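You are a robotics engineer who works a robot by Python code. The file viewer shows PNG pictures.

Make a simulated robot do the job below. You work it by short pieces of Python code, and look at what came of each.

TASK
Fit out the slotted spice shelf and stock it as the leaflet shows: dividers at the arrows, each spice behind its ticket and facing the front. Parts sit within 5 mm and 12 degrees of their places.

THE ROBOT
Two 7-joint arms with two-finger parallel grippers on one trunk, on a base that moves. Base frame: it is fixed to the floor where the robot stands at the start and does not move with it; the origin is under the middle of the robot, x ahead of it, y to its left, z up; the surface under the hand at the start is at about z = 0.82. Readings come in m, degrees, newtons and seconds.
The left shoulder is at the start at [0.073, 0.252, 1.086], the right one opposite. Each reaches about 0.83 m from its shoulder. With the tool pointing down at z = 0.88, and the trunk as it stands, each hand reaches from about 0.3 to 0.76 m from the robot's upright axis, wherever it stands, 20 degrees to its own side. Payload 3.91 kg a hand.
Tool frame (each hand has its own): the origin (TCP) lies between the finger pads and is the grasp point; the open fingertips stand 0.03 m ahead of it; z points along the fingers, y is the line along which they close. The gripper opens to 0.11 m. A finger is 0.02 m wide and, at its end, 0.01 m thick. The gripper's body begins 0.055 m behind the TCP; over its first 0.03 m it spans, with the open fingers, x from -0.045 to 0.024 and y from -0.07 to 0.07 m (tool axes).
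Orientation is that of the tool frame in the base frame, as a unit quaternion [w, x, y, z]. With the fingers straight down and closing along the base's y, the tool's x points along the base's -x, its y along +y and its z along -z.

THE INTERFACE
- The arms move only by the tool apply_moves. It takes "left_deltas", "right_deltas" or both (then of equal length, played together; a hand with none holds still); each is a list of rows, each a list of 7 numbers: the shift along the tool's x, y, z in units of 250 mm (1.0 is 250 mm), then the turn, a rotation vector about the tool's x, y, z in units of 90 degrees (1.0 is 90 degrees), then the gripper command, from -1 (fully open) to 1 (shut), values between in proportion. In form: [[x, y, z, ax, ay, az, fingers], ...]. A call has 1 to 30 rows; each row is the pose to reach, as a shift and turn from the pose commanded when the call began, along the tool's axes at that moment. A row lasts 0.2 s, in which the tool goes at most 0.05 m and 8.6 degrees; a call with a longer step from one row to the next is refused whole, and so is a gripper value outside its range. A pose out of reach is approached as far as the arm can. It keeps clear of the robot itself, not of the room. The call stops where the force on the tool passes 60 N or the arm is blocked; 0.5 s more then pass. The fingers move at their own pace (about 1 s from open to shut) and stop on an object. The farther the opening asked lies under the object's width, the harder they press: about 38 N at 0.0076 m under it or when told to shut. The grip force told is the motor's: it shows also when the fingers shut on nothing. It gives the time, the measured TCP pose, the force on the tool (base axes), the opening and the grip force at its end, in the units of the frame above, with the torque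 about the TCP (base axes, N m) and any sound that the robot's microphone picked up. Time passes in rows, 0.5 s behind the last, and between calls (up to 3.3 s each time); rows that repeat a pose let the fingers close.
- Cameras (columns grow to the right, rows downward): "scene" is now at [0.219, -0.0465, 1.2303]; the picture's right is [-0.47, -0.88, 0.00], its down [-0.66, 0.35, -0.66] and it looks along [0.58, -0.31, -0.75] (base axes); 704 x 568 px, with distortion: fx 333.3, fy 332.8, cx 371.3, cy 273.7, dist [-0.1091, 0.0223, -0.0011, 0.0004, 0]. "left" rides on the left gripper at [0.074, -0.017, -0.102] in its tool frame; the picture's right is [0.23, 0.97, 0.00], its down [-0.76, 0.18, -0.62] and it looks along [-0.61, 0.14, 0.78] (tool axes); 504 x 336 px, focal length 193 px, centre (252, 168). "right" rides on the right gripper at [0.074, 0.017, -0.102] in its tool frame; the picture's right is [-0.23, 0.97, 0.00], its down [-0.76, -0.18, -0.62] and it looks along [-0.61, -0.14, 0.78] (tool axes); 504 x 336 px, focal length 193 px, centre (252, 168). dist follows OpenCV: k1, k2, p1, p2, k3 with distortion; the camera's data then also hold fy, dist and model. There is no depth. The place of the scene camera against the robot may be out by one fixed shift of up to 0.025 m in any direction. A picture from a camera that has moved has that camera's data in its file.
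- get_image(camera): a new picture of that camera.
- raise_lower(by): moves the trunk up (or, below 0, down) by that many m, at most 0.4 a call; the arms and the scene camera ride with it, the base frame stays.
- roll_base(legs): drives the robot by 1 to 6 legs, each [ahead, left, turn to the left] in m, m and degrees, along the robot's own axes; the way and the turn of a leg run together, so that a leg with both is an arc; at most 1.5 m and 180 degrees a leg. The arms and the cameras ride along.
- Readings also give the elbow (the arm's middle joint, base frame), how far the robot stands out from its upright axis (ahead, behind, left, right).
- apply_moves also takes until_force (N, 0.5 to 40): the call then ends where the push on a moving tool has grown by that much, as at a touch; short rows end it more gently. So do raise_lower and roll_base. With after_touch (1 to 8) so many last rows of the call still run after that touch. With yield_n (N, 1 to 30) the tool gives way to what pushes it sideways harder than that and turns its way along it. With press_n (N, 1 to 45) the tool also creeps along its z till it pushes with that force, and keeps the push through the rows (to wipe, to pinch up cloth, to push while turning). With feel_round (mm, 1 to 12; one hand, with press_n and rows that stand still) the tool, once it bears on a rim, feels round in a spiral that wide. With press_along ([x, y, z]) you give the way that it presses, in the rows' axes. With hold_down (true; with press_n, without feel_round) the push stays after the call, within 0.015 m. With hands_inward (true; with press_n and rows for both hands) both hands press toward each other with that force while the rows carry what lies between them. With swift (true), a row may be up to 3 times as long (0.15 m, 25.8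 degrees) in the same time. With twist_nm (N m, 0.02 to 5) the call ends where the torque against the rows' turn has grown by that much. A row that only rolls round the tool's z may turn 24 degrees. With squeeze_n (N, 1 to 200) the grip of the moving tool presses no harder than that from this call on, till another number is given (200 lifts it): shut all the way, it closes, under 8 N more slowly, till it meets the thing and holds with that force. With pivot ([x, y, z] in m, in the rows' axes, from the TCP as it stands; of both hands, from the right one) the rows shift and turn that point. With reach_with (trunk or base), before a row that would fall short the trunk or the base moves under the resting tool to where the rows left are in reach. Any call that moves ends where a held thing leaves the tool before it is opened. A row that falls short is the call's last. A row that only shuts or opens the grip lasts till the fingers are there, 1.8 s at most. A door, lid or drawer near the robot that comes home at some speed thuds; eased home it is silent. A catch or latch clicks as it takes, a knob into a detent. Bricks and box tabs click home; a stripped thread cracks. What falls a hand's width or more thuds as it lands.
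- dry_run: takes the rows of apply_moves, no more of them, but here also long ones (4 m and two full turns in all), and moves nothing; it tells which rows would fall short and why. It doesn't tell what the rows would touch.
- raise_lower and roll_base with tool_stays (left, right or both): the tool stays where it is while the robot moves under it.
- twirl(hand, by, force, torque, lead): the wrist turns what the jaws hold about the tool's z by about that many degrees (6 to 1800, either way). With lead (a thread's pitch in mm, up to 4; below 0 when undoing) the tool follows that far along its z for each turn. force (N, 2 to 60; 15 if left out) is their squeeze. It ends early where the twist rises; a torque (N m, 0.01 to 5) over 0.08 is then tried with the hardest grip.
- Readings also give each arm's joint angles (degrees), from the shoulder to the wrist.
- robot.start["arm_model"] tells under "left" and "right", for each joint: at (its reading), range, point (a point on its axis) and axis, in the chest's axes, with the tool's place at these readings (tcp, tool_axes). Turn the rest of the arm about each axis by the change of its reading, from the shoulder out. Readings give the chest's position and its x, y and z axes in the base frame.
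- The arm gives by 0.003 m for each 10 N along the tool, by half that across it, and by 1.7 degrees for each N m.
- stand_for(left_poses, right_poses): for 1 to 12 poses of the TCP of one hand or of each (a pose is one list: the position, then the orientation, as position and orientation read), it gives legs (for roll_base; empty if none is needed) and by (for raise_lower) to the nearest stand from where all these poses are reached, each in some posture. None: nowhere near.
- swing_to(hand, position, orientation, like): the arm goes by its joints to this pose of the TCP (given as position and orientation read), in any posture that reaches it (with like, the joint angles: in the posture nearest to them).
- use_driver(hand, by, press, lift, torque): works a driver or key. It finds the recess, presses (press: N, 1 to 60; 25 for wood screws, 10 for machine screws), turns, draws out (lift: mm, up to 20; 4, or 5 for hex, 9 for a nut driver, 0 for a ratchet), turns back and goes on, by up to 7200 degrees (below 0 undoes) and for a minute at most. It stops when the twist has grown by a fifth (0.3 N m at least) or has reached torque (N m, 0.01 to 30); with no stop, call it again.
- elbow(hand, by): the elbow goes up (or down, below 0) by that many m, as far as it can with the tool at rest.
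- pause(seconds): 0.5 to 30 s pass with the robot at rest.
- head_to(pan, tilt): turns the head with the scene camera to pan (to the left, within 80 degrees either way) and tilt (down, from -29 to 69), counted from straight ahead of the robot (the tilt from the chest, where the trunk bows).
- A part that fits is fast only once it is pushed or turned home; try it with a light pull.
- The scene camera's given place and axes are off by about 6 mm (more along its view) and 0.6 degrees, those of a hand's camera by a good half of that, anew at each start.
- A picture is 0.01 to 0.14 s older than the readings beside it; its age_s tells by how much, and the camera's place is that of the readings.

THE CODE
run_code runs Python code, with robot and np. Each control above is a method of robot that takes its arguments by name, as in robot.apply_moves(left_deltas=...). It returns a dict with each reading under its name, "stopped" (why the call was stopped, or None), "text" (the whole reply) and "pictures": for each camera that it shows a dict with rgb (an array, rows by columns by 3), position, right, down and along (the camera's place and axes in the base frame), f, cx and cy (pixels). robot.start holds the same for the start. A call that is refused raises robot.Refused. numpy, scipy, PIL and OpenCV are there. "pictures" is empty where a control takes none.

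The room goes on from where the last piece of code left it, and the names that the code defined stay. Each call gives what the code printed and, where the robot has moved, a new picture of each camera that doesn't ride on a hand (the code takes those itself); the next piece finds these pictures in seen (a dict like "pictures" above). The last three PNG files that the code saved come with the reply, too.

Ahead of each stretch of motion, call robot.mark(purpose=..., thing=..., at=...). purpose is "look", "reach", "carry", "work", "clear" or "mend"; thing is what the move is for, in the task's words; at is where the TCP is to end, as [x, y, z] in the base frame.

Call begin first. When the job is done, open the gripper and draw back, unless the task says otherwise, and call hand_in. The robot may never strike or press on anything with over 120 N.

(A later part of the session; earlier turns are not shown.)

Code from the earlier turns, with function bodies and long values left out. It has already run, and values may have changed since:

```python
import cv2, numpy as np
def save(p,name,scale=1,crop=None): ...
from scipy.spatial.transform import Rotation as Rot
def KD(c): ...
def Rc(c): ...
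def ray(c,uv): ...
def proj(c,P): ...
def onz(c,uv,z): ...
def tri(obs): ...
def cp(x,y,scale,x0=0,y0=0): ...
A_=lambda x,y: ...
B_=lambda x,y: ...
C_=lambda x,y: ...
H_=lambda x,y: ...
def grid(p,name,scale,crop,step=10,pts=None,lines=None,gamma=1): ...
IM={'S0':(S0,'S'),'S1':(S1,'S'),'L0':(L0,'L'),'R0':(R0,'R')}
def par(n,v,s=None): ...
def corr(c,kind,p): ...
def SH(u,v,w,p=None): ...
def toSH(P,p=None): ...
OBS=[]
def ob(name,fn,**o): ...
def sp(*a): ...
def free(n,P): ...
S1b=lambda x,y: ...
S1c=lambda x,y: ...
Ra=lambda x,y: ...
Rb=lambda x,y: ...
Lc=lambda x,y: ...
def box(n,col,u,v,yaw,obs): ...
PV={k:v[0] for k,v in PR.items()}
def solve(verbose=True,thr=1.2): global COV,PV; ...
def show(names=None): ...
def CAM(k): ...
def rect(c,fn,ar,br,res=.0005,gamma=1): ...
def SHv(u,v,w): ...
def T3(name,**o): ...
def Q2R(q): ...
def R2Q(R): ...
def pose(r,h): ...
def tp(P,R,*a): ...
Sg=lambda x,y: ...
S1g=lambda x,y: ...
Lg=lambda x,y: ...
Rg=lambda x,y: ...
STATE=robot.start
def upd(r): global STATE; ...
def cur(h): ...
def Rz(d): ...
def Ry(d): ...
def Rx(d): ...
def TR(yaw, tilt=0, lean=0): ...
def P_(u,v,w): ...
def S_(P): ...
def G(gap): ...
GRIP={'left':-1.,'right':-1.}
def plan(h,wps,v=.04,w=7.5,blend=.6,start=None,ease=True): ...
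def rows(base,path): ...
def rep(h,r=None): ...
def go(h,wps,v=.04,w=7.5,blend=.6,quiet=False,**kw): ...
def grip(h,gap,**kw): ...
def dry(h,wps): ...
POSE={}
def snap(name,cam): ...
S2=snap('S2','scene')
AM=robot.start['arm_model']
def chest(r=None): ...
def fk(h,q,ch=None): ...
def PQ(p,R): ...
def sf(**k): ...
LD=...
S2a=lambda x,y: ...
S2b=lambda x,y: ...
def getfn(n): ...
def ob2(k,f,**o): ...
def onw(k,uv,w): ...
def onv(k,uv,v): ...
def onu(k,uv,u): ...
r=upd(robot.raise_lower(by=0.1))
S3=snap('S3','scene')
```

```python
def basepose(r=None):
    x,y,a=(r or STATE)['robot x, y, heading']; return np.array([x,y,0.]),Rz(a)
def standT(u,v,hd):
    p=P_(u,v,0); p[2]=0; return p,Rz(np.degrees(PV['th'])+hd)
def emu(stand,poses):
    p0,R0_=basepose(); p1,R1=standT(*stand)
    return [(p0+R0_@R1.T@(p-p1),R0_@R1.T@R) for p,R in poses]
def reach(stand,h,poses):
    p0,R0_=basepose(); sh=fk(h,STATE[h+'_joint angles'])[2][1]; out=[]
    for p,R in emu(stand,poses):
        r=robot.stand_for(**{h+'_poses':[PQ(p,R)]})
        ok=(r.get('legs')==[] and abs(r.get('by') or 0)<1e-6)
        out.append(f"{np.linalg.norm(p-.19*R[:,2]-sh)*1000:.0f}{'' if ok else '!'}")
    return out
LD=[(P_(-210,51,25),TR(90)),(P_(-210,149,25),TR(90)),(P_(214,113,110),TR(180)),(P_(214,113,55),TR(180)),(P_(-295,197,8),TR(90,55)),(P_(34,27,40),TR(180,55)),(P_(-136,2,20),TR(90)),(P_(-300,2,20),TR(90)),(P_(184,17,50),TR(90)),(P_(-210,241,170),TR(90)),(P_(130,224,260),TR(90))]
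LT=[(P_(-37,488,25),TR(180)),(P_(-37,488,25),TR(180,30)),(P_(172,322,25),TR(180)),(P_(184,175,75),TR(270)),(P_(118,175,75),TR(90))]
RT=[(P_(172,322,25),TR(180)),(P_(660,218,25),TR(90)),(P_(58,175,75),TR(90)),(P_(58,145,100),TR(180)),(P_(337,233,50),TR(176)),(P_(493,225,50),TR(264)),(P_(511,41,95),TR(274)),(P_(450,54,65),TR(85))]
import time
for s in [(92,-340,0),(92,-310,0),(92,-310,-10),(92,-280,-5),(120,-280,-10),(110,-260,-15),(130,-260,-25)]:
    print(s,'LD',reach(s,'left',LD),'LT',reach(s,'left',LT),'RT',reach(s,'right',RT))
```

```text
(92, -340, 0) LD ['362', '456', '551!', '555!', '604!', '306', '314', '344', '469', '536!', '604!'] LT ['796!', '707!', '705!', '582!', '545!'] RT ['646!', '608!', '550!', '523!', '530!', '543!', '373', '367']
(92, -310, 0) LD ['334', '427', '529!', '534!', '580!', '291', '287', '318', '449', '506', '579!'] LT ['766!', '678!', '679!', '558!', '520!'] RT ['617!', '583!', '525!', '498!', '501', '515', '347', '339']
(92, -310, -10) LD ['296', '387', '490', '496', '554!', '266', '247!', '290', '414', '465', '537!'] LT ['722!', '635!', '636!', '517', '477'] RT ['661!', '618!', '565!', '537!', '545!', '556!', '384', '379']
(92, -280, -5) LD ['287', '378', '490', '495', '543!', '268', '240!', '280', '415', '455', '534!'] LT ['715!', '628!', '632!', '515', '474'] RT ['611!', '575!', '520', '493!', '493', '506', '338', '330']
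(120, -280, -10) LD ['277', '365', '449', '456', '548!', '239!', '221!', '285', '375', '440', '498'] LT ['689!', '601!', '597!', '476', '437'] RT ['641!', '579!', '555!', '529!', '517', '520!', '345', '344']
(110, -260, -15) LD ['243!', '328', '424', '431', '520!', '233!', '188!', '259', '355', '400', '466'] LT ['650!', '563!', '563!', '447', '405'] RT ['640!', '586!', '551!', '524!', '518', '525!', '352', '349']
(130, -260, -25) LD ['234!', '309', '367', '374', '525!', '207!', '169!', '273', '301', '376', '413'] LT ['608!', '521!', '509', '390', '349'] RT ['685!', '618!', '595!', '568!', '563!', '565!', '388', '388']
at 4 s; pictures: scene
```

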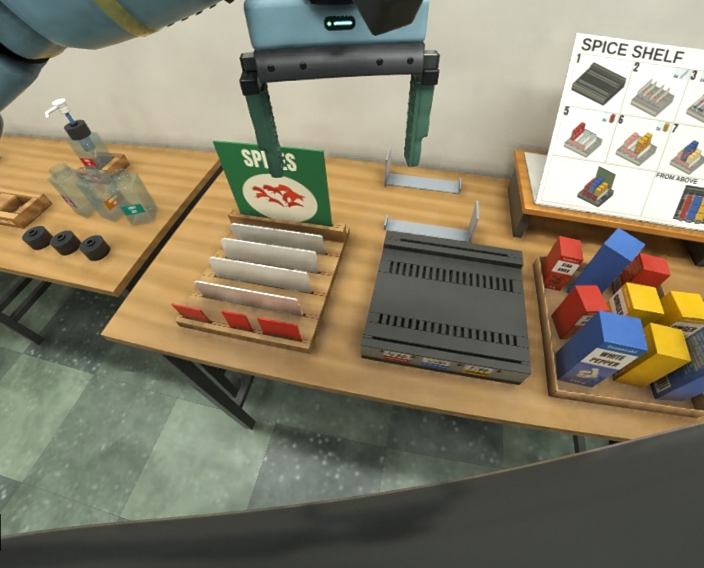

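```python
s=(92,-335,-4)
dry('left',emu(s,[(P_(-210,51,100),TR(90)),(P_(-210,51,25),TR(90)),(P_(-210,51,140),TR(90)),(P_(214,113,120),TR(180)),(P_(214,113,55),TR(180)),(P_(214,113,140),TR(180)),(P_(-210,150,120),TR(90)),(P_(-210,150,25),TR(90))]))
dry('left',emu(s,[(P_(-210,51,100),TR(90)),(P_(-310,197,60),TR(90,55)),(P_(-295,197,8),TR(90,55)),(P_(-295,197,50),TR(90,55)),(P_(-250,100,100),TR(110,55)),(P_(34,27,90),TR(180,55)),(P_(34,27,40),TR(180,55))]));
```

```text
left hand would fall short: row 4, 5, 6, 7 (row 4: joint 7 at its end (1 is at the shoulder); short by 0.158 m and 99.0 degrees; another posture of the arm reaches the last pose; with reach_with the robot looks for a place from which the rows are in reach)
left hand would fall short: row 6, 7 (row 6: the arm would meet the robot's body; short by 0.032 m and 31.0 degrees; another posture of the arm reaches the last pose; with reach_with the robot looks for a place from which the rows are in reach)
at 4 s; pictures: scene
```

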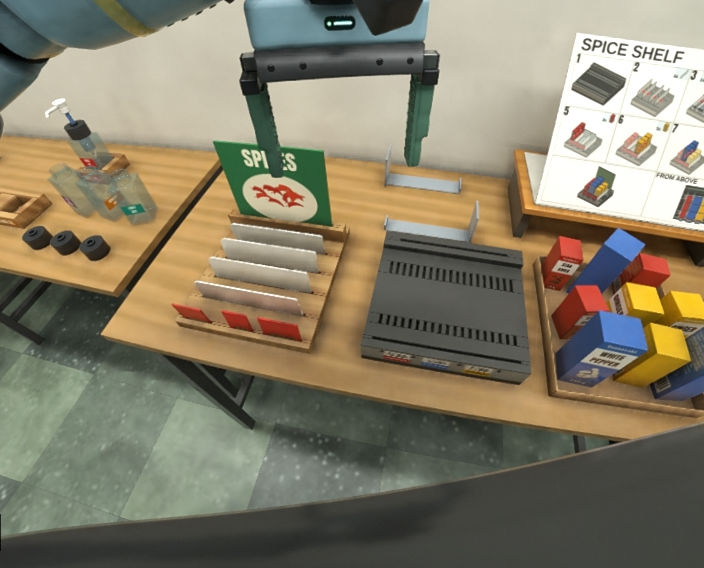

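```python
def rows(base,path):
    p0,R0_=base; out=[]; prev=np.zeros(3)
    for p,R,g in path:
        rv=Rot.from_matrix(R0_.T@R).as_rotvec(); n=np.linalg.norm(rv)
        if n>1e-6:
            alt=rv*(1-2*np.pi/n)
            if np.linalg.norm(alt-prev)<np.linalg.norm(rv-prev): rv=alt
        prev=rv
        out.append([*map(float,R0_.T@(p-p0)/.25),*map(float,rv/(np.pi/2)),g])
    return out
dry('left',emu((92,-335,-4),[(P_(-210,51,100),TR(90)),(P_(-210,51,25),TR(90)),(P_(-210,51,140),TR(90)),(P_(214,113,120),TR(180)),(P_(214,113,55),TR(180)),(P_(214,113,140),TR(180)),(P_(-210,150,120),TR(90)),(P_(-210,150,25),TR(90))]))
for s in [(92,-335,-4),(92,-365,-4),(92,-385,-6),(130,-350,0),(130,-365,-4)]:
  for t in (45,55):
    print(s,t,end=' ')
    dry('left',emu(s,[(P_(-210,51,100),TR(90)),(P_(-310,197,60),TR(90,t)),(P_(-295,197,8),TR(90,t)),(P_(-295,197,50),TR(90,t)),(P_(-250,100,100),TR(110,t)),(P_(-100,60,100),TR(150,t)),(P_(34,27,90),TR(180,t)),(P_(34,27,40),TR(180,t))]));
```

```text
every row is in reach
(92, -335, -4) 45 left hand would fall short: row 6, 7, 8 (row 6: joint 4 at its end (1 is at the shoulder); short by 0.035 m and 9.0 degrees; another posture of the arm reaches the last pose; with reach_with the robot looks for a place from which the rows are in reach)
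(92, -335, -4) 55 left hand would fall short: row 6, 7, 8 (row 6: joint 4 at its end (1 is at the shoulder); short by 0.035 m and 9.0 degrees; another posture of the arm reaches the last pose; with reach_with the robot looks for a place from which the rows are in reach)
(92, -365, -4) 45 left hand would fall short: row 7 (row 7: joint 4 at its end (1 is at the shoulder); short by 0.128 m and 29.0 degrees; another posture of the arm reaches the last pose; with reach_with the robot looks for a place from which the rows are in reach)
(92, -365, -4) 55 left hand would fall short: row 6, 7, 8 (row 6: joint 4, 5 at its end (1 is at the shoulder); short by 0.006 m and 1.0 degrees; another posture of the arm reaches the last pose; with reach_with the robot looks for a place from which the rows are in reach)
(92, -385, -6) 45 every row is in reach
(92, -385, -6) 55 left hand would fall short: row 7, 8 (row 7: joint 4, 5 at its end (1 is at the shoulder); short by 0.124 m and 29.0 degrees; another posture of the arm reaches the last pose; with reach_with the robot looks for a place from which the rows are in reach)
(130, -350, 0) 45 left hand would fall short: row 7, 8 (row 7: joint 4 at its end (1 is at the shoulder); short by 0.123 m and 28.0 degrees; another posture of the arm reaches the last pose; with reach_with the robot looks for a place from which the rows are in reach)
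(130, -350, 0) 55 left hand would fall short: row 7, 8 (row 7: joint 4, 5 at its end (1 is at the shoulder); short by 0.134 m and 32.0 degrees; another posture of the arm reaches the last pose; with reach_with the robot looks for a place from which the rows are in reach)
(130, -365, -4) 45 left hand would fall short: row 7, 8 (row 7: joint 4 at its end (1 is at the shoulder); short by 0.126 m and 29.0 degrees; another posture of the arm reaches the last pose; with reach_with the robot looks for a place from which the rows are in reach)
(130, -365, -4) 55 left hand would fall short: row 7, 8 (row 7: joint 4, 5 at its end (1 is at the shoulder); short by 0.136 m and 32.0 degrees; another posture of the arm reaches the last pose; with reach_with the robot looks for a place from which the rows are in reach)
at 4 s; pictures: scene
```

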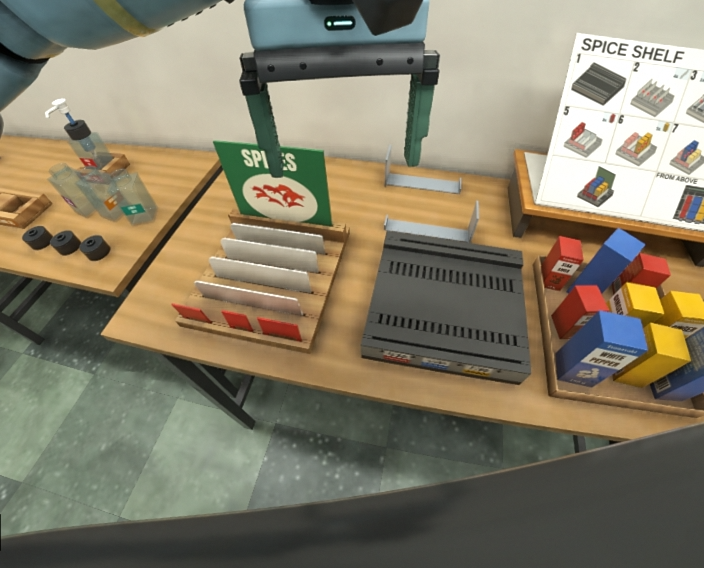

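```python
for s in [(92,-340,-4),(92,-360,-6),(80,-375,-8)]:
  for t,uu in ((40,34),(40,82),(40,154)):
    print(s,t,uu,end=' ')
    dry('left',emu(s,[(P_(-210,51,100),TR(90)),(P_(-320,197,60),TR(90,t)),(P_(-305,197,14),TR(90,t)),(P_(-305,197,60),TR(90,t)),(P_(-280,150,110),TR(90,t)),(P_(-100,130,110),TR(115,t)),(P_(uu,80,100),TR(160,t)),(P_(uu,20,90),TR(180,t)),(P_(uu,20,46),TR(180,t))]));
  print(reach(s,'left',LD))
```

```text
(92, -340, -4) 40 34 every row is in reach
(92, -340, -4) 40 82 every row is in reach
(92, -340, -4) 40 154 every row is in reach
['346', '439', '535!', '540!', '592!', '295', '298', '331', '454', '519!', '588!']
(92, -360, -6) 40 34 every row is in reach
(92, -360, -6) 40 82 every row is in reach
(92, -360, -6) 40 154 every row is in reach
['357', '450', '542!', '547!', '602!', '299', '308', '341', '460', '530!', '596!']
(80, -375, -8) 40 34 every row is in reach
(80, -375, -8) 40 82 every row is in reach
(80, -375, -8) 40 154 every row is in reach
['362', '456', '553!', '558!', '603!', '308', '315', '343', '471', '536!', '606!']
at 4 s; pictures: scene
```

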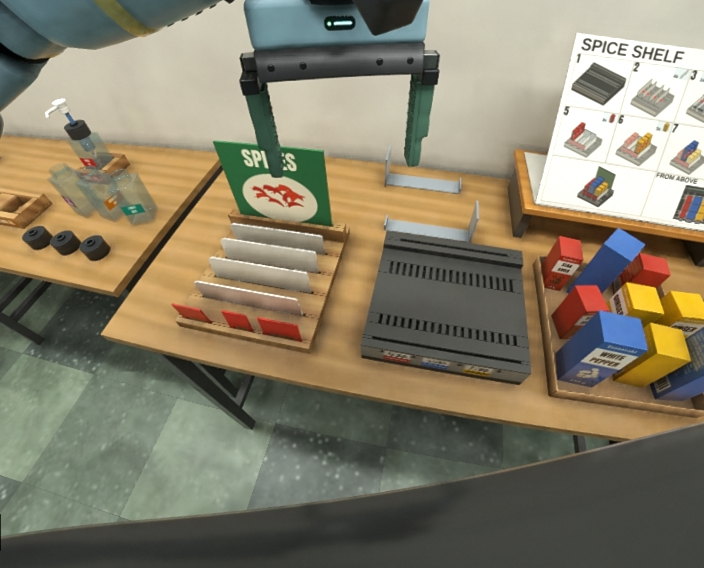

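```python
def drive(u,v,hd,**kw):
    p0,R0_=basepose(); p1,R1=standT(u,v,hd)
    d=(R0_.T@(p1-p0))[:2]; a=Rot.from_matrix(R0_.T@R1).as_rotvec()[2]
    M=np.eye(2) if abs(a)<1e-4 else np.array([[np.sin(a),-(1-np.cos(a))],[1-np.cos(a),np.sin(a)]])/a
    x=np.linalg.solve(M,d)
    r=upd(robot.roll_base(legs=[[float(x[0]),float(x[1]),float(np.degrees(a))]],**kw))
    b=r['robot x, y, heading']; print('leg',x,np.degrees(a),'at',S_([b[0],b[1],0])[:2],b[2]-np.degrees(PV['th']),r['stopped'],r['stands out']); return r
robot.mark(purpose="reach",thing="first divider",at=P_(-210,51,25).tolist())
r=drive(92,-345,-5); print(r['text'])
S4=snap('S4','scene'); L4=snap('L4','left'); R4=snap('R4','right')
def shelf_lines():
    p=PV; L=[]
    W,D=p['W'],p['D']
    L+=[(SH(0,0,0),SH(W,0,0)),(SH(0,0,0),SH(0,p['vr'],0)),(SH(W,0,0),SH(W,p['vr'],0)),(SH(0,D,p['hr']),SH(W,D,p['hr'])),(SH(p['gu0'],p['gv'],0),SH(p['gu1'],p['gv'],0)),(SH(p['su0'],p['sv'],p['hr']),SH(p['su1'],p['sv'],p['hr']))]
    for i in range(19):
        u=p['u0']+i*p['pitch']; L+=[(SH(u,p['f0'],0),SH(u,p['f1'],0)),(SH(u,p['b0'],0),SH(u,p['b1'],0))]
    return L
def overlay(k,name,scale,crop=None,L=None,pts=None,gamma=.75):
    c=CAM(k); h,w=c['rgb'].shape[:2]; LL=[]
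    for a,b in (shelf_lines() if L is None else L):
        q=proj(c,np.linspace(a,b,8)); LL+=list(zip(q[:-1],q[1:]))
    grid(c,name,scale,crop or (0,0,w,h),lines=LL,pts=None if pts is None else proj(c,np.array(pts)),gamma=gamma)
overlay('S4','a.png',2)
overlay('L4','b.png',3)
overlay('R4','c.png',3)
```

```text
leg [ 0.044  -0.0043] -23.91140815127536 at [  93.1 -346.5] -5.388591848724637 None [0.48, 0.28, 0.319, 0.625]
t: 6.2
left_position: [0.4213, -0.2193, 1.1965]
left_orientation: [0.0, 0.208, 0.978, 0.0]
left_ft_force: [0.0, 0.1, 0.1]
left_ft_torque: [-0.01, 0.04, -0.04]
left_finger_gap: 0.1101
left_grasp_force: 0.0
left_joint angles: [122.4, 3.9, -70.2, 84.0, -79.8, 111.4, -95.8]
left_elbow: [0.4827, 0.0574, 1.2684]
right_position: [0.161, -0.4962, 1.2751]
right_orientation: [0.001, 0.209, 0.978, 0.0]
right_ft_force: [-0.1, 0.6, 0.4]
right_ft_torque: [0.0, 0.0, 0.02]
right_finger_gap: 0.1097
right_grasp_force: 0.0
right_joint angles: [23.7, 115.3, 32.5, 113.5, -50.7, 108.2, -143.1]
right_elbow: [-0.122, -0.5409, 1.3475]
trunk travel left (down, up): [-0.449, 0.065]
robot x, y, heading: [0.0393, -0.0132, -24.3]
stands out: [0.48, 0.28, 0.319, 0.625]
chest position: [0.0673, -0.0243, 1.1981]
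chest axes: [[0.8531, -0.3832, -0.3542], [0.4096, 0.9122, -0.0003], [0.3232, -0.1448, 0.9352]]
head pan, tilt: [-7.9, 52.0]
at 6 s; pictures: scene, a.png, b.png, c.png
```

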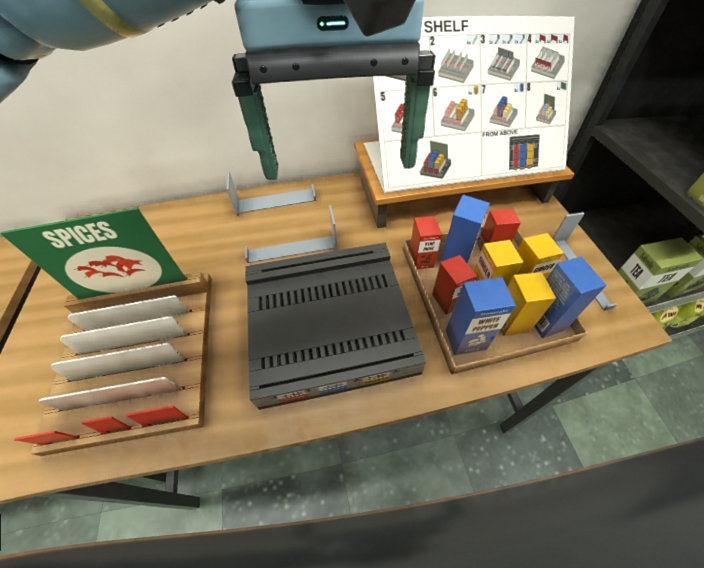

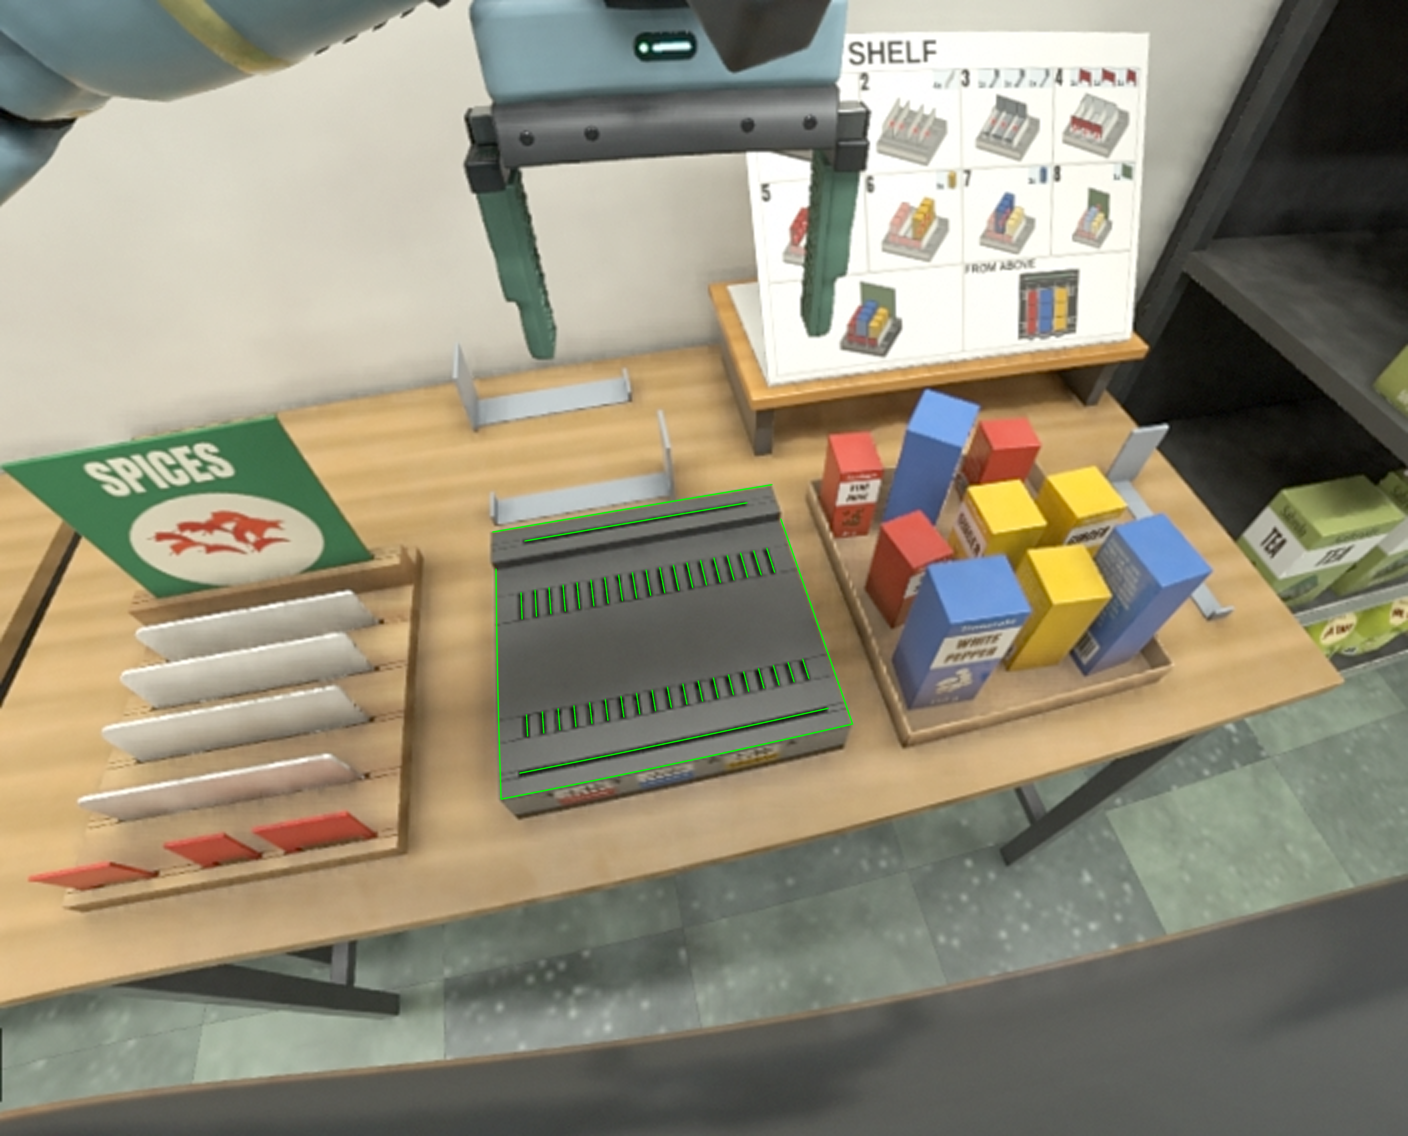

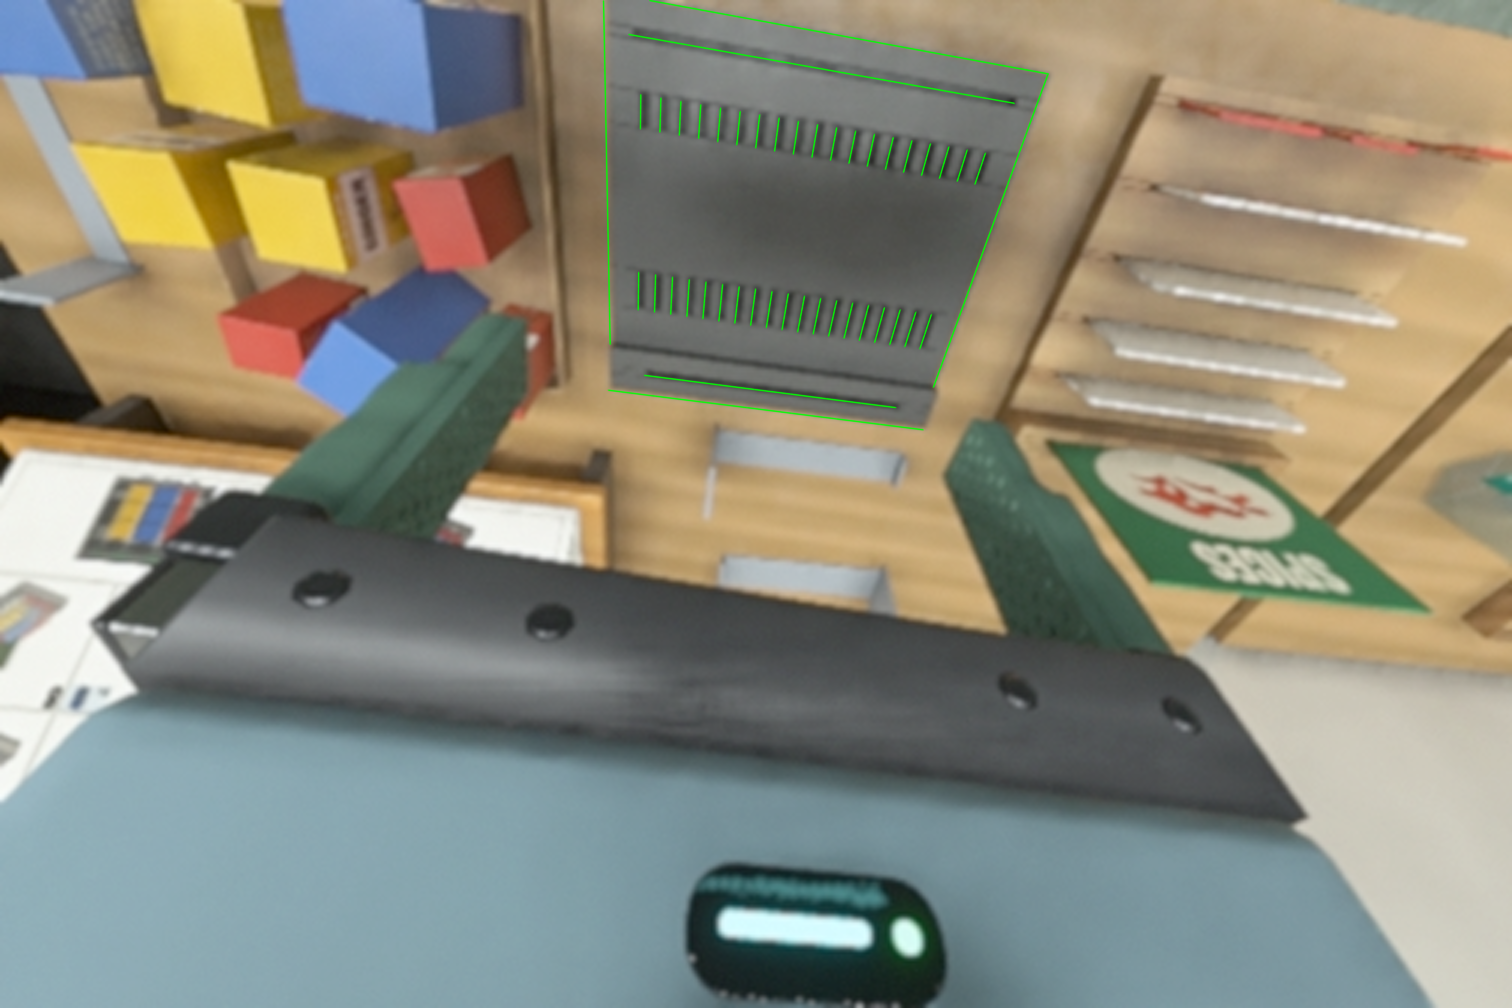

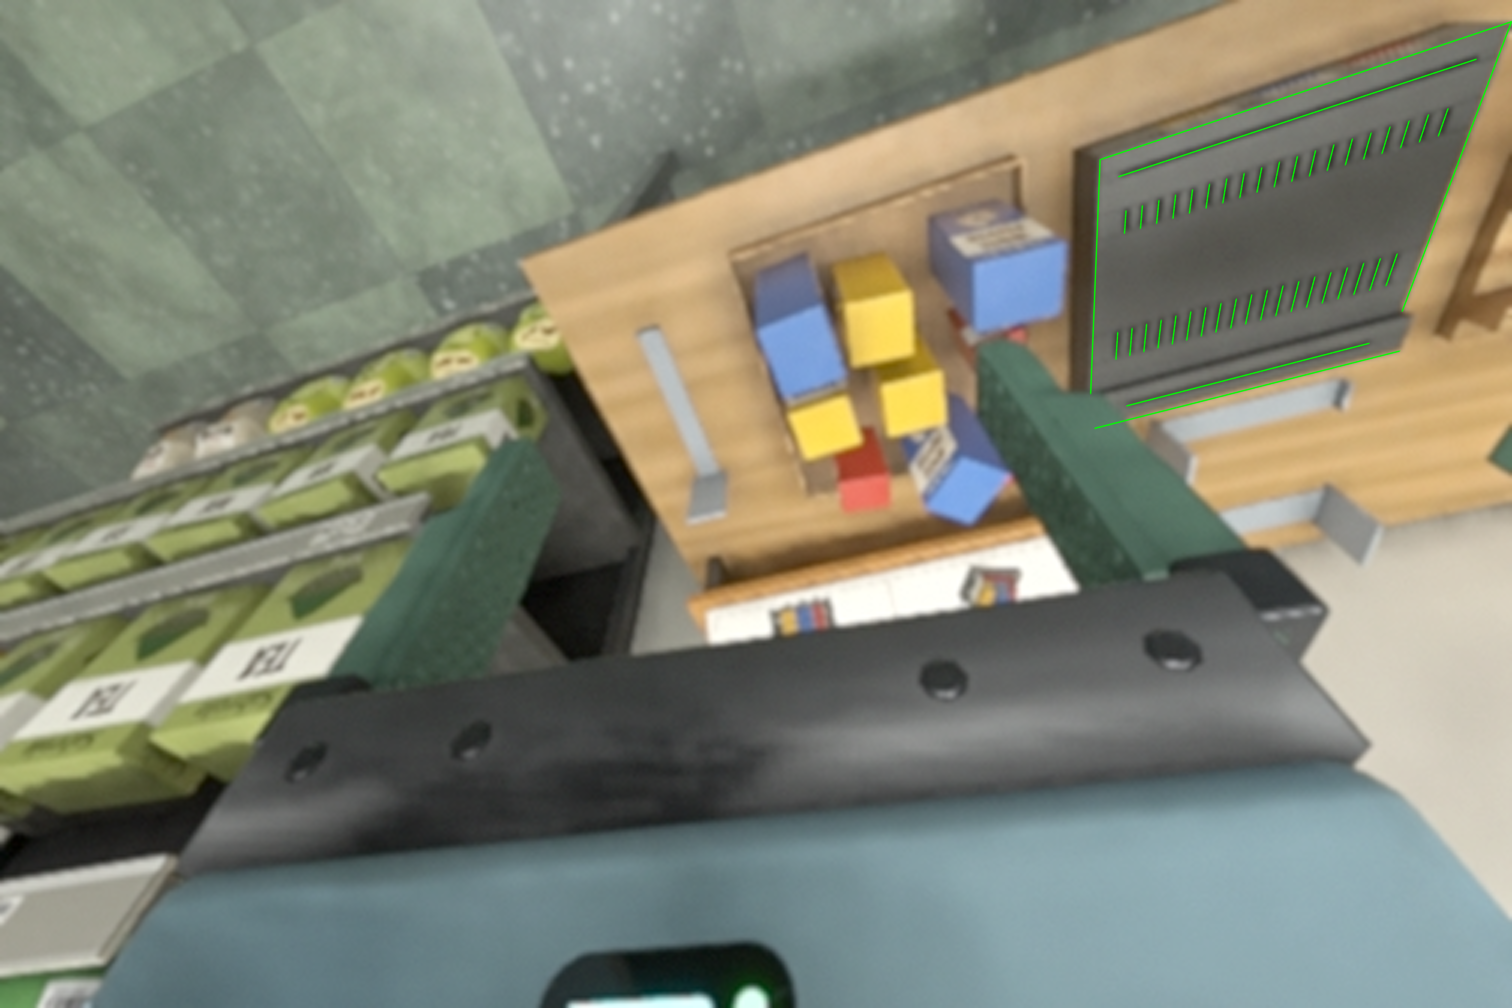

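```python
POSE['L0']=POSE['R0']={h:pose(robot.start,h) for h in ('left','right')}
for k in ['L0','L3','L4','R0','R3','R4']:
    h='left' if k[0]=='L' else 'right'; p,R=POSE[k][h]; c=IM[k][0]
    print(k,(c['position']-p)@R,np.degrees(Rot.from_matrix(R.T@Rc(c)).as_rotvec()))
for h,k in (('left','L4'),('right','R4')):
    p,R,_=fk(h,STATE[h+'_joint angles']); print(p-cur(h)[0],(IM[k][0]['position']-p)@R)
for h,k in (('left','L0'),('right','R0')):
    p,R,_=fk(h,robot.start[h+'_joint angles'],chest(robot.start)); print(p-pose(robot.start,h)[0],(IM[k][0]['position']-p)@R)
```

```text
L0 [ 0.0723 -0.0169 -0.103 ] [-32.5017 -25.8276  73.7419]
L3 [ 0.073  -0.0172 -0.1021] [-32.5245 -25.86    73.716 ]
L4 [ 0.0739 -0.016  -0.1013] [-32.4829 -25.8216  73.8979]
R0 [ 0.0734  0.0172 -0.1001] [-27.3641 -34.637   98.5814]
R3 [ 0.0744  0.015  -0.1006] [-27.443  -34.4839  98.6148]
R4 [ 0.0733  0.0141 -0.1001] [-27.3873 -34.5098  98.8604]
[-0.0005  0.0001 -0.0013] [ 0.0735 -0.0158 -0.1026]
[-0.0004 -0.0003 -0.0014] [ 0.0729  0.0146 -0.1016]
[ 0.0013  0.0007 -0.0001] [ 0.0737 -0.0177 -0.103 ]
[ 0.0005  0.0022 -0.0014] [ 0.074   0.0149 -0.1014]
at 6 s; pictures: none, as the robot has not moved
```

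```python
CMD={}
def meas(h,r=None):
    r=r or STATE; p,R=pose(r,h); p2,R2,_=fk(h,r[h+'_joint angles'],chest(r))
    return (p+p2)/2,R
def cur(h):
    return CMD[h] if h in CMD else meas(h)
def go(h,wps,v=.04,w=7.5,blend=.6,quiet=False,**kw):
    path=plan(h,wps,v,w,blend)
    nc=int(np.ceil(len(path)/30)); sz=int(np.ceil(len(path)/nc))
    for i in range(0,len(path),sz):
        ch=path[i:i+sz]
        r=upd(robot.apply_moves(**{h+'_deltas':rows(cur(h),ch)},**kw)); GRIP[h]=ch[-1][2]
        CMD[h]=(ch[-1][0],ch[-1][1])
        if r['stopped'] or np.linalg.norm(meas(h)[0]-CMD[h][0])>.008:
            print('off plan by',S_(meas(h)[0])-S_(CMD[h][0])); CMD.pop(h); break
    if not quiet: rep(h); print('   fk',S_(fk(h,STATE[h+'_joint angles'])[0]),'cmd',S_(cur(h)[0]))
    return r
def snap(name,cam):
    c=robot.get_image(camera=cam)['pictures'][cam]; IM[name]=(c,cam[0].upper()); POSE[name]={h:meas(h) for h in('left','right')}; POSE[name]['cmd']={h:cur(h) for h in('left','right')}; POSE[name]['st']=STATE; return c
robot.mark(purpose="reach",thing="first divider",at=P_(-210,51,20).tolist())
go('left',[(P_(-150,55,150),TR(80),40),(P_(-210,51,75),TR(90),30)])
L5=snap('L5','left'); S5=snap('S5','scene')
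def box_lines(u0,u1,v0,v1,w0,w1):
    c=[[P_(u,v,w) for u,v in((u0,v0),(u1,v0),(u1,v1),(u0,v1))] for w in(w0,w1)]
    return [(c[k][i],c[k][(i+1)%4]) for k in(0,1) for i in range(4)]+[(c[0][i],c[1][i]) for i in range(4)]
RL_=[(P_(-315,v,-32),P_(-111,v,-32)) for v in(2,51.3,100.1,149,197)]+[(P_(-304,v,22.5),P_(-116,v,22.5)) for v in(48.2,103.7,152.2,193)]
overlay('L5','a.png',4,(80,0,440,230),L=RL_)
grid(S5,'b.png',4,(0,150,300,470))
```

```text
left t 9.8 uvw [-209.1   51.    74.1] yaw/x/y [90.11  0.19 -0.13] gap 0.03 grip 0.0 F [ 0.7 -0.1  0. ] T [0.   0.   0.01] q [111.6, 74.5, -102.2, 128.1, -96.9, 81.0, -30.6] stopped None
    ["left joints allow a turn about the tool's z of: [140.0, -200.0]"]
   fk [-209.6   50.8   74.6] cmd [-210.   51.   75.]
at 10 s; pictures: scene, a.png, b.png
```

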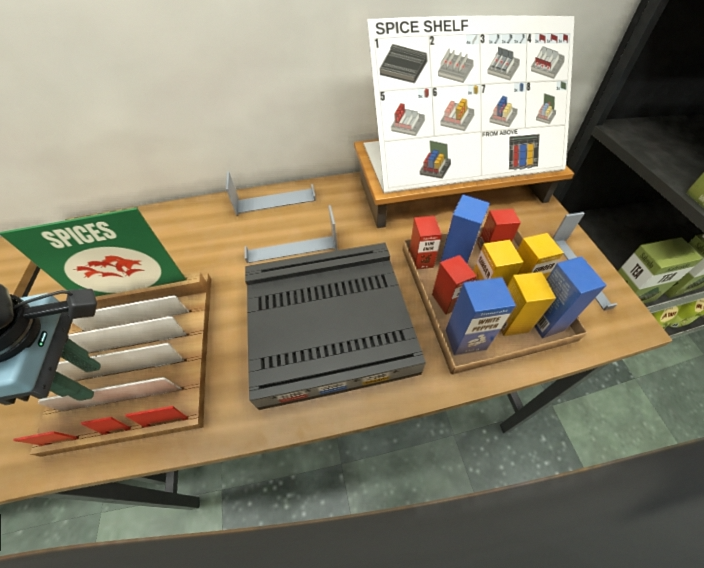

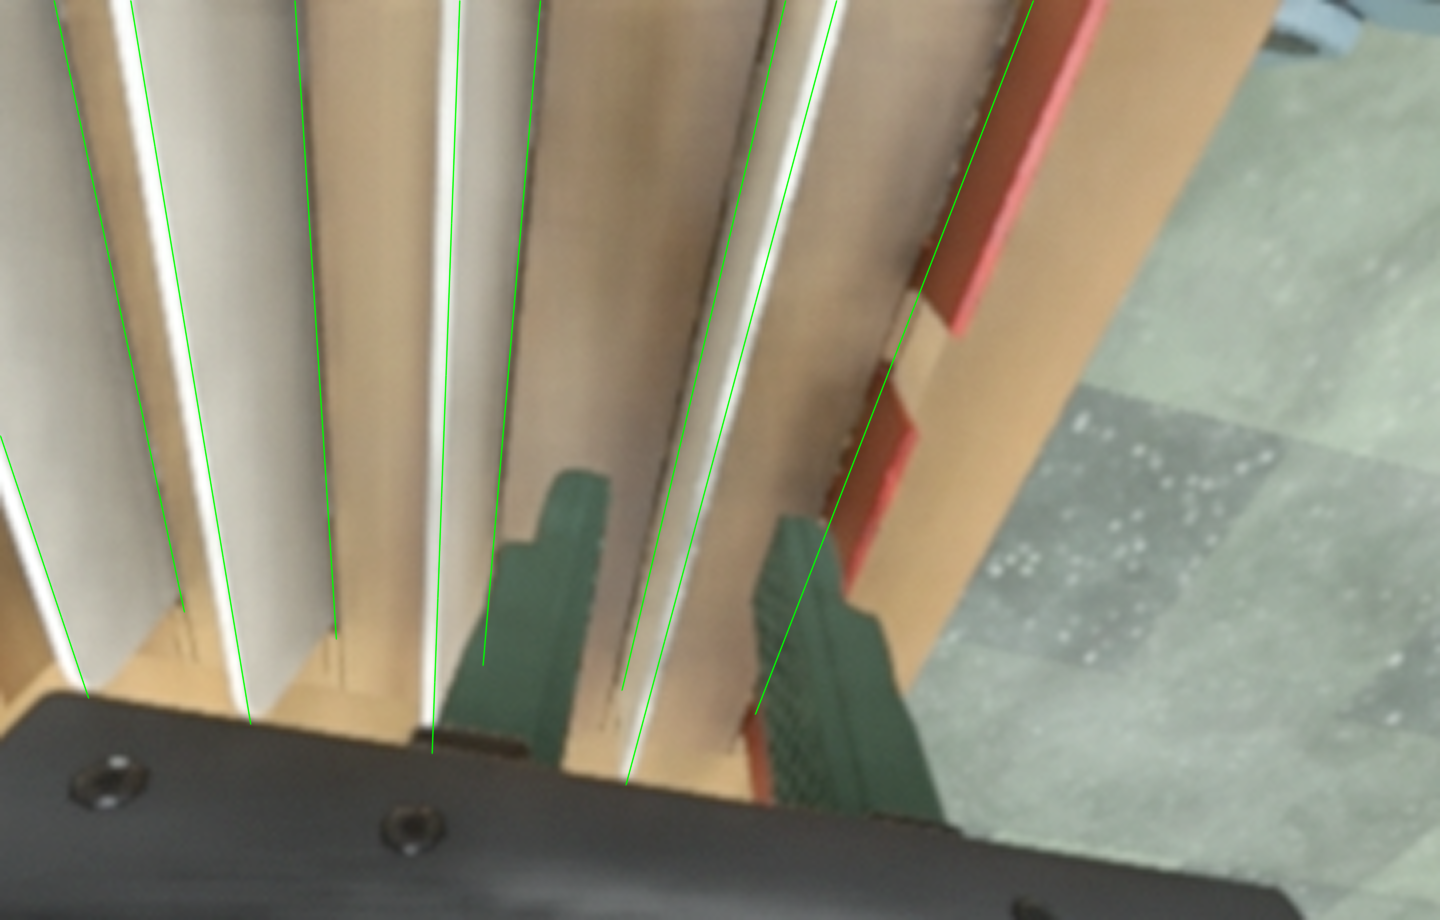

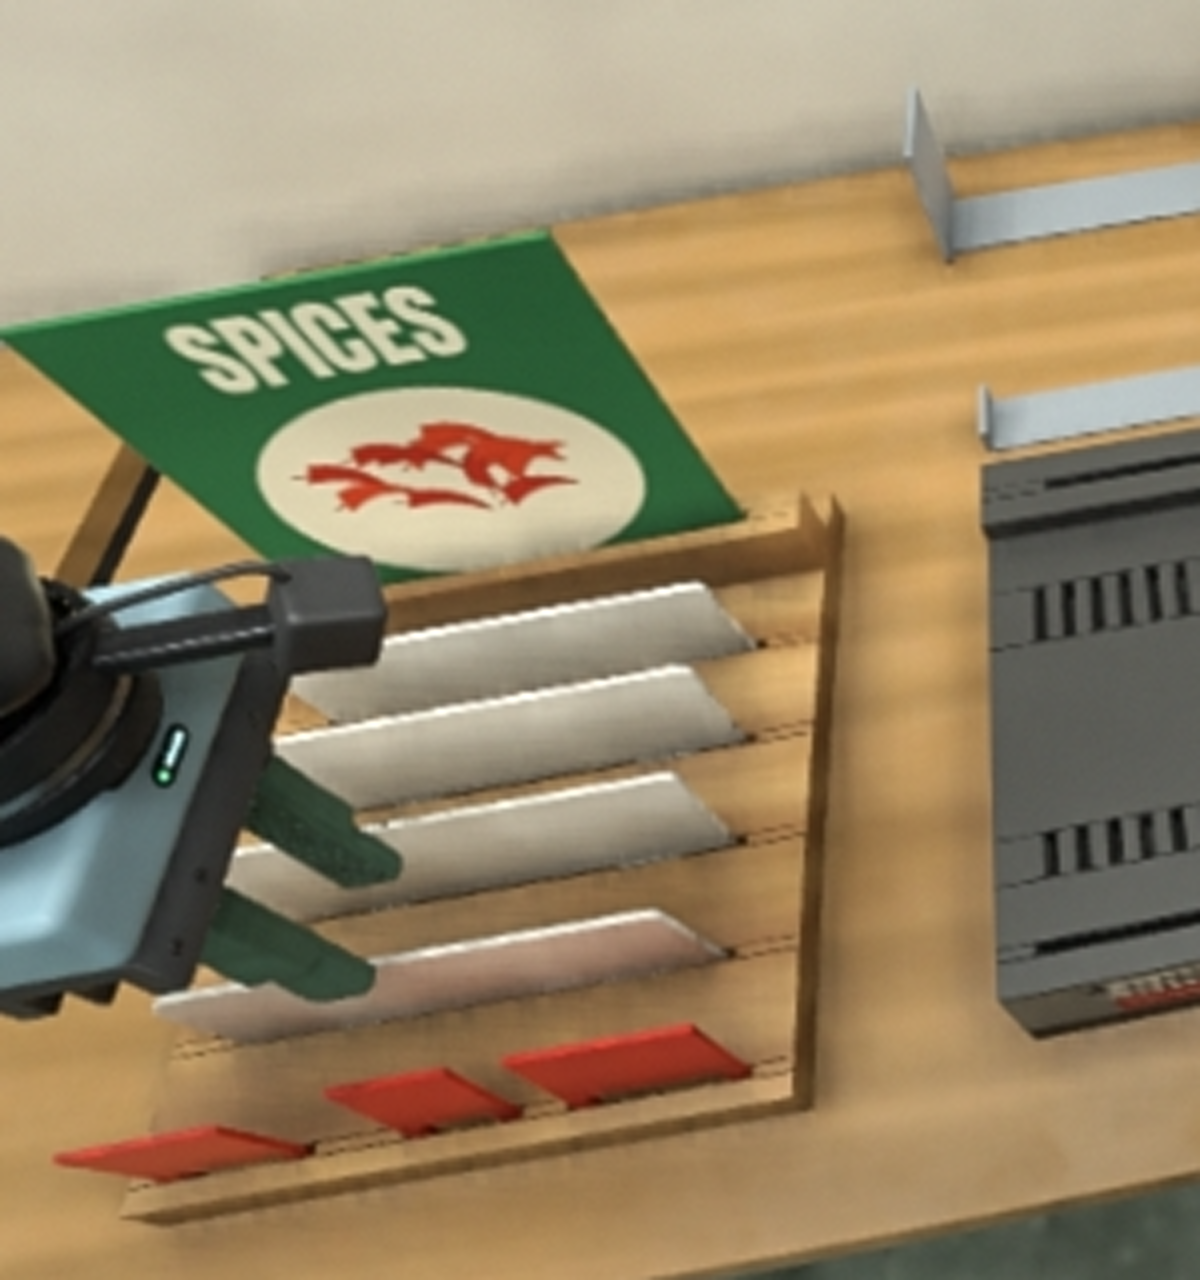

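```python
go('left',[(P_(-210,50.5,20),TR(90),22)],v=.025)
grip('left',0)
L6=snap('L6','left')
robot.mark(purpose="carry",thing="first divider",at=P_(214,113,52).tolist())
go('left',[(P_(-210,50.5,40),TR(90),0,.012),(P_(-200,52,105),TR(90),0)],v=.035)
L7=snap('L7','left'); S7=snap('S7','scene')
grid(L7,'a.png',4,(80,0,440,230))
grid(S7,'b.png',5,(0,260,260,480))
```

```text
left t 11.3 uvw [-207.7   52.6   20.6] yaw/x/y [90.11  0.19 -0.13] gap 0.0221 grip 0.0 F [-1.   0.7  0.2] T [-0.01  0.02 -0.04] q [107.6, 72.0, -108.1, 125.0, -103.2, 73.5, -29.6] stopped None
    ["left joints allow a turn about the tool's z of: [140.0, -200.0]"]
   fk [-208.    51.9   20.4] cmd [-210.    50.5   20. ]
left t 11.8 uvw [-207.7   52.4   20.6] yaw/x/y [90.11  0.19 -0.13] gap 0.0021 grip 38.0 F [0.2 0.4 0.1] T [ 0.02 -0.02 -0.03] q [107.6, 72.0, -108.1, 125.1, -103.2, 73.6, -29.6] stopped None
    ["left joints allow a turn about the tool's z of: [140.0, -200.0]"]
left t 13.2 uvw [-199.7   51.5  106.2] yaw/x/y [90.11  0.19 -0.13] gap 0.0021 grip 37.6 F [ 0.4  0.8 -0.1] T [-0.02 -0.02  0.02] q [115.2, 73.5, -99.9, 129.1, -92.5, 85.0, -29.1] stopped None
    ["left joints allow a turn about the tool's z of: [140.0, -200.0]"]
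   fk [-199.2   51.   106.3] cmd [-200.   52.  105.]
at 13 s; pictures: scene, a.png, b.png
```

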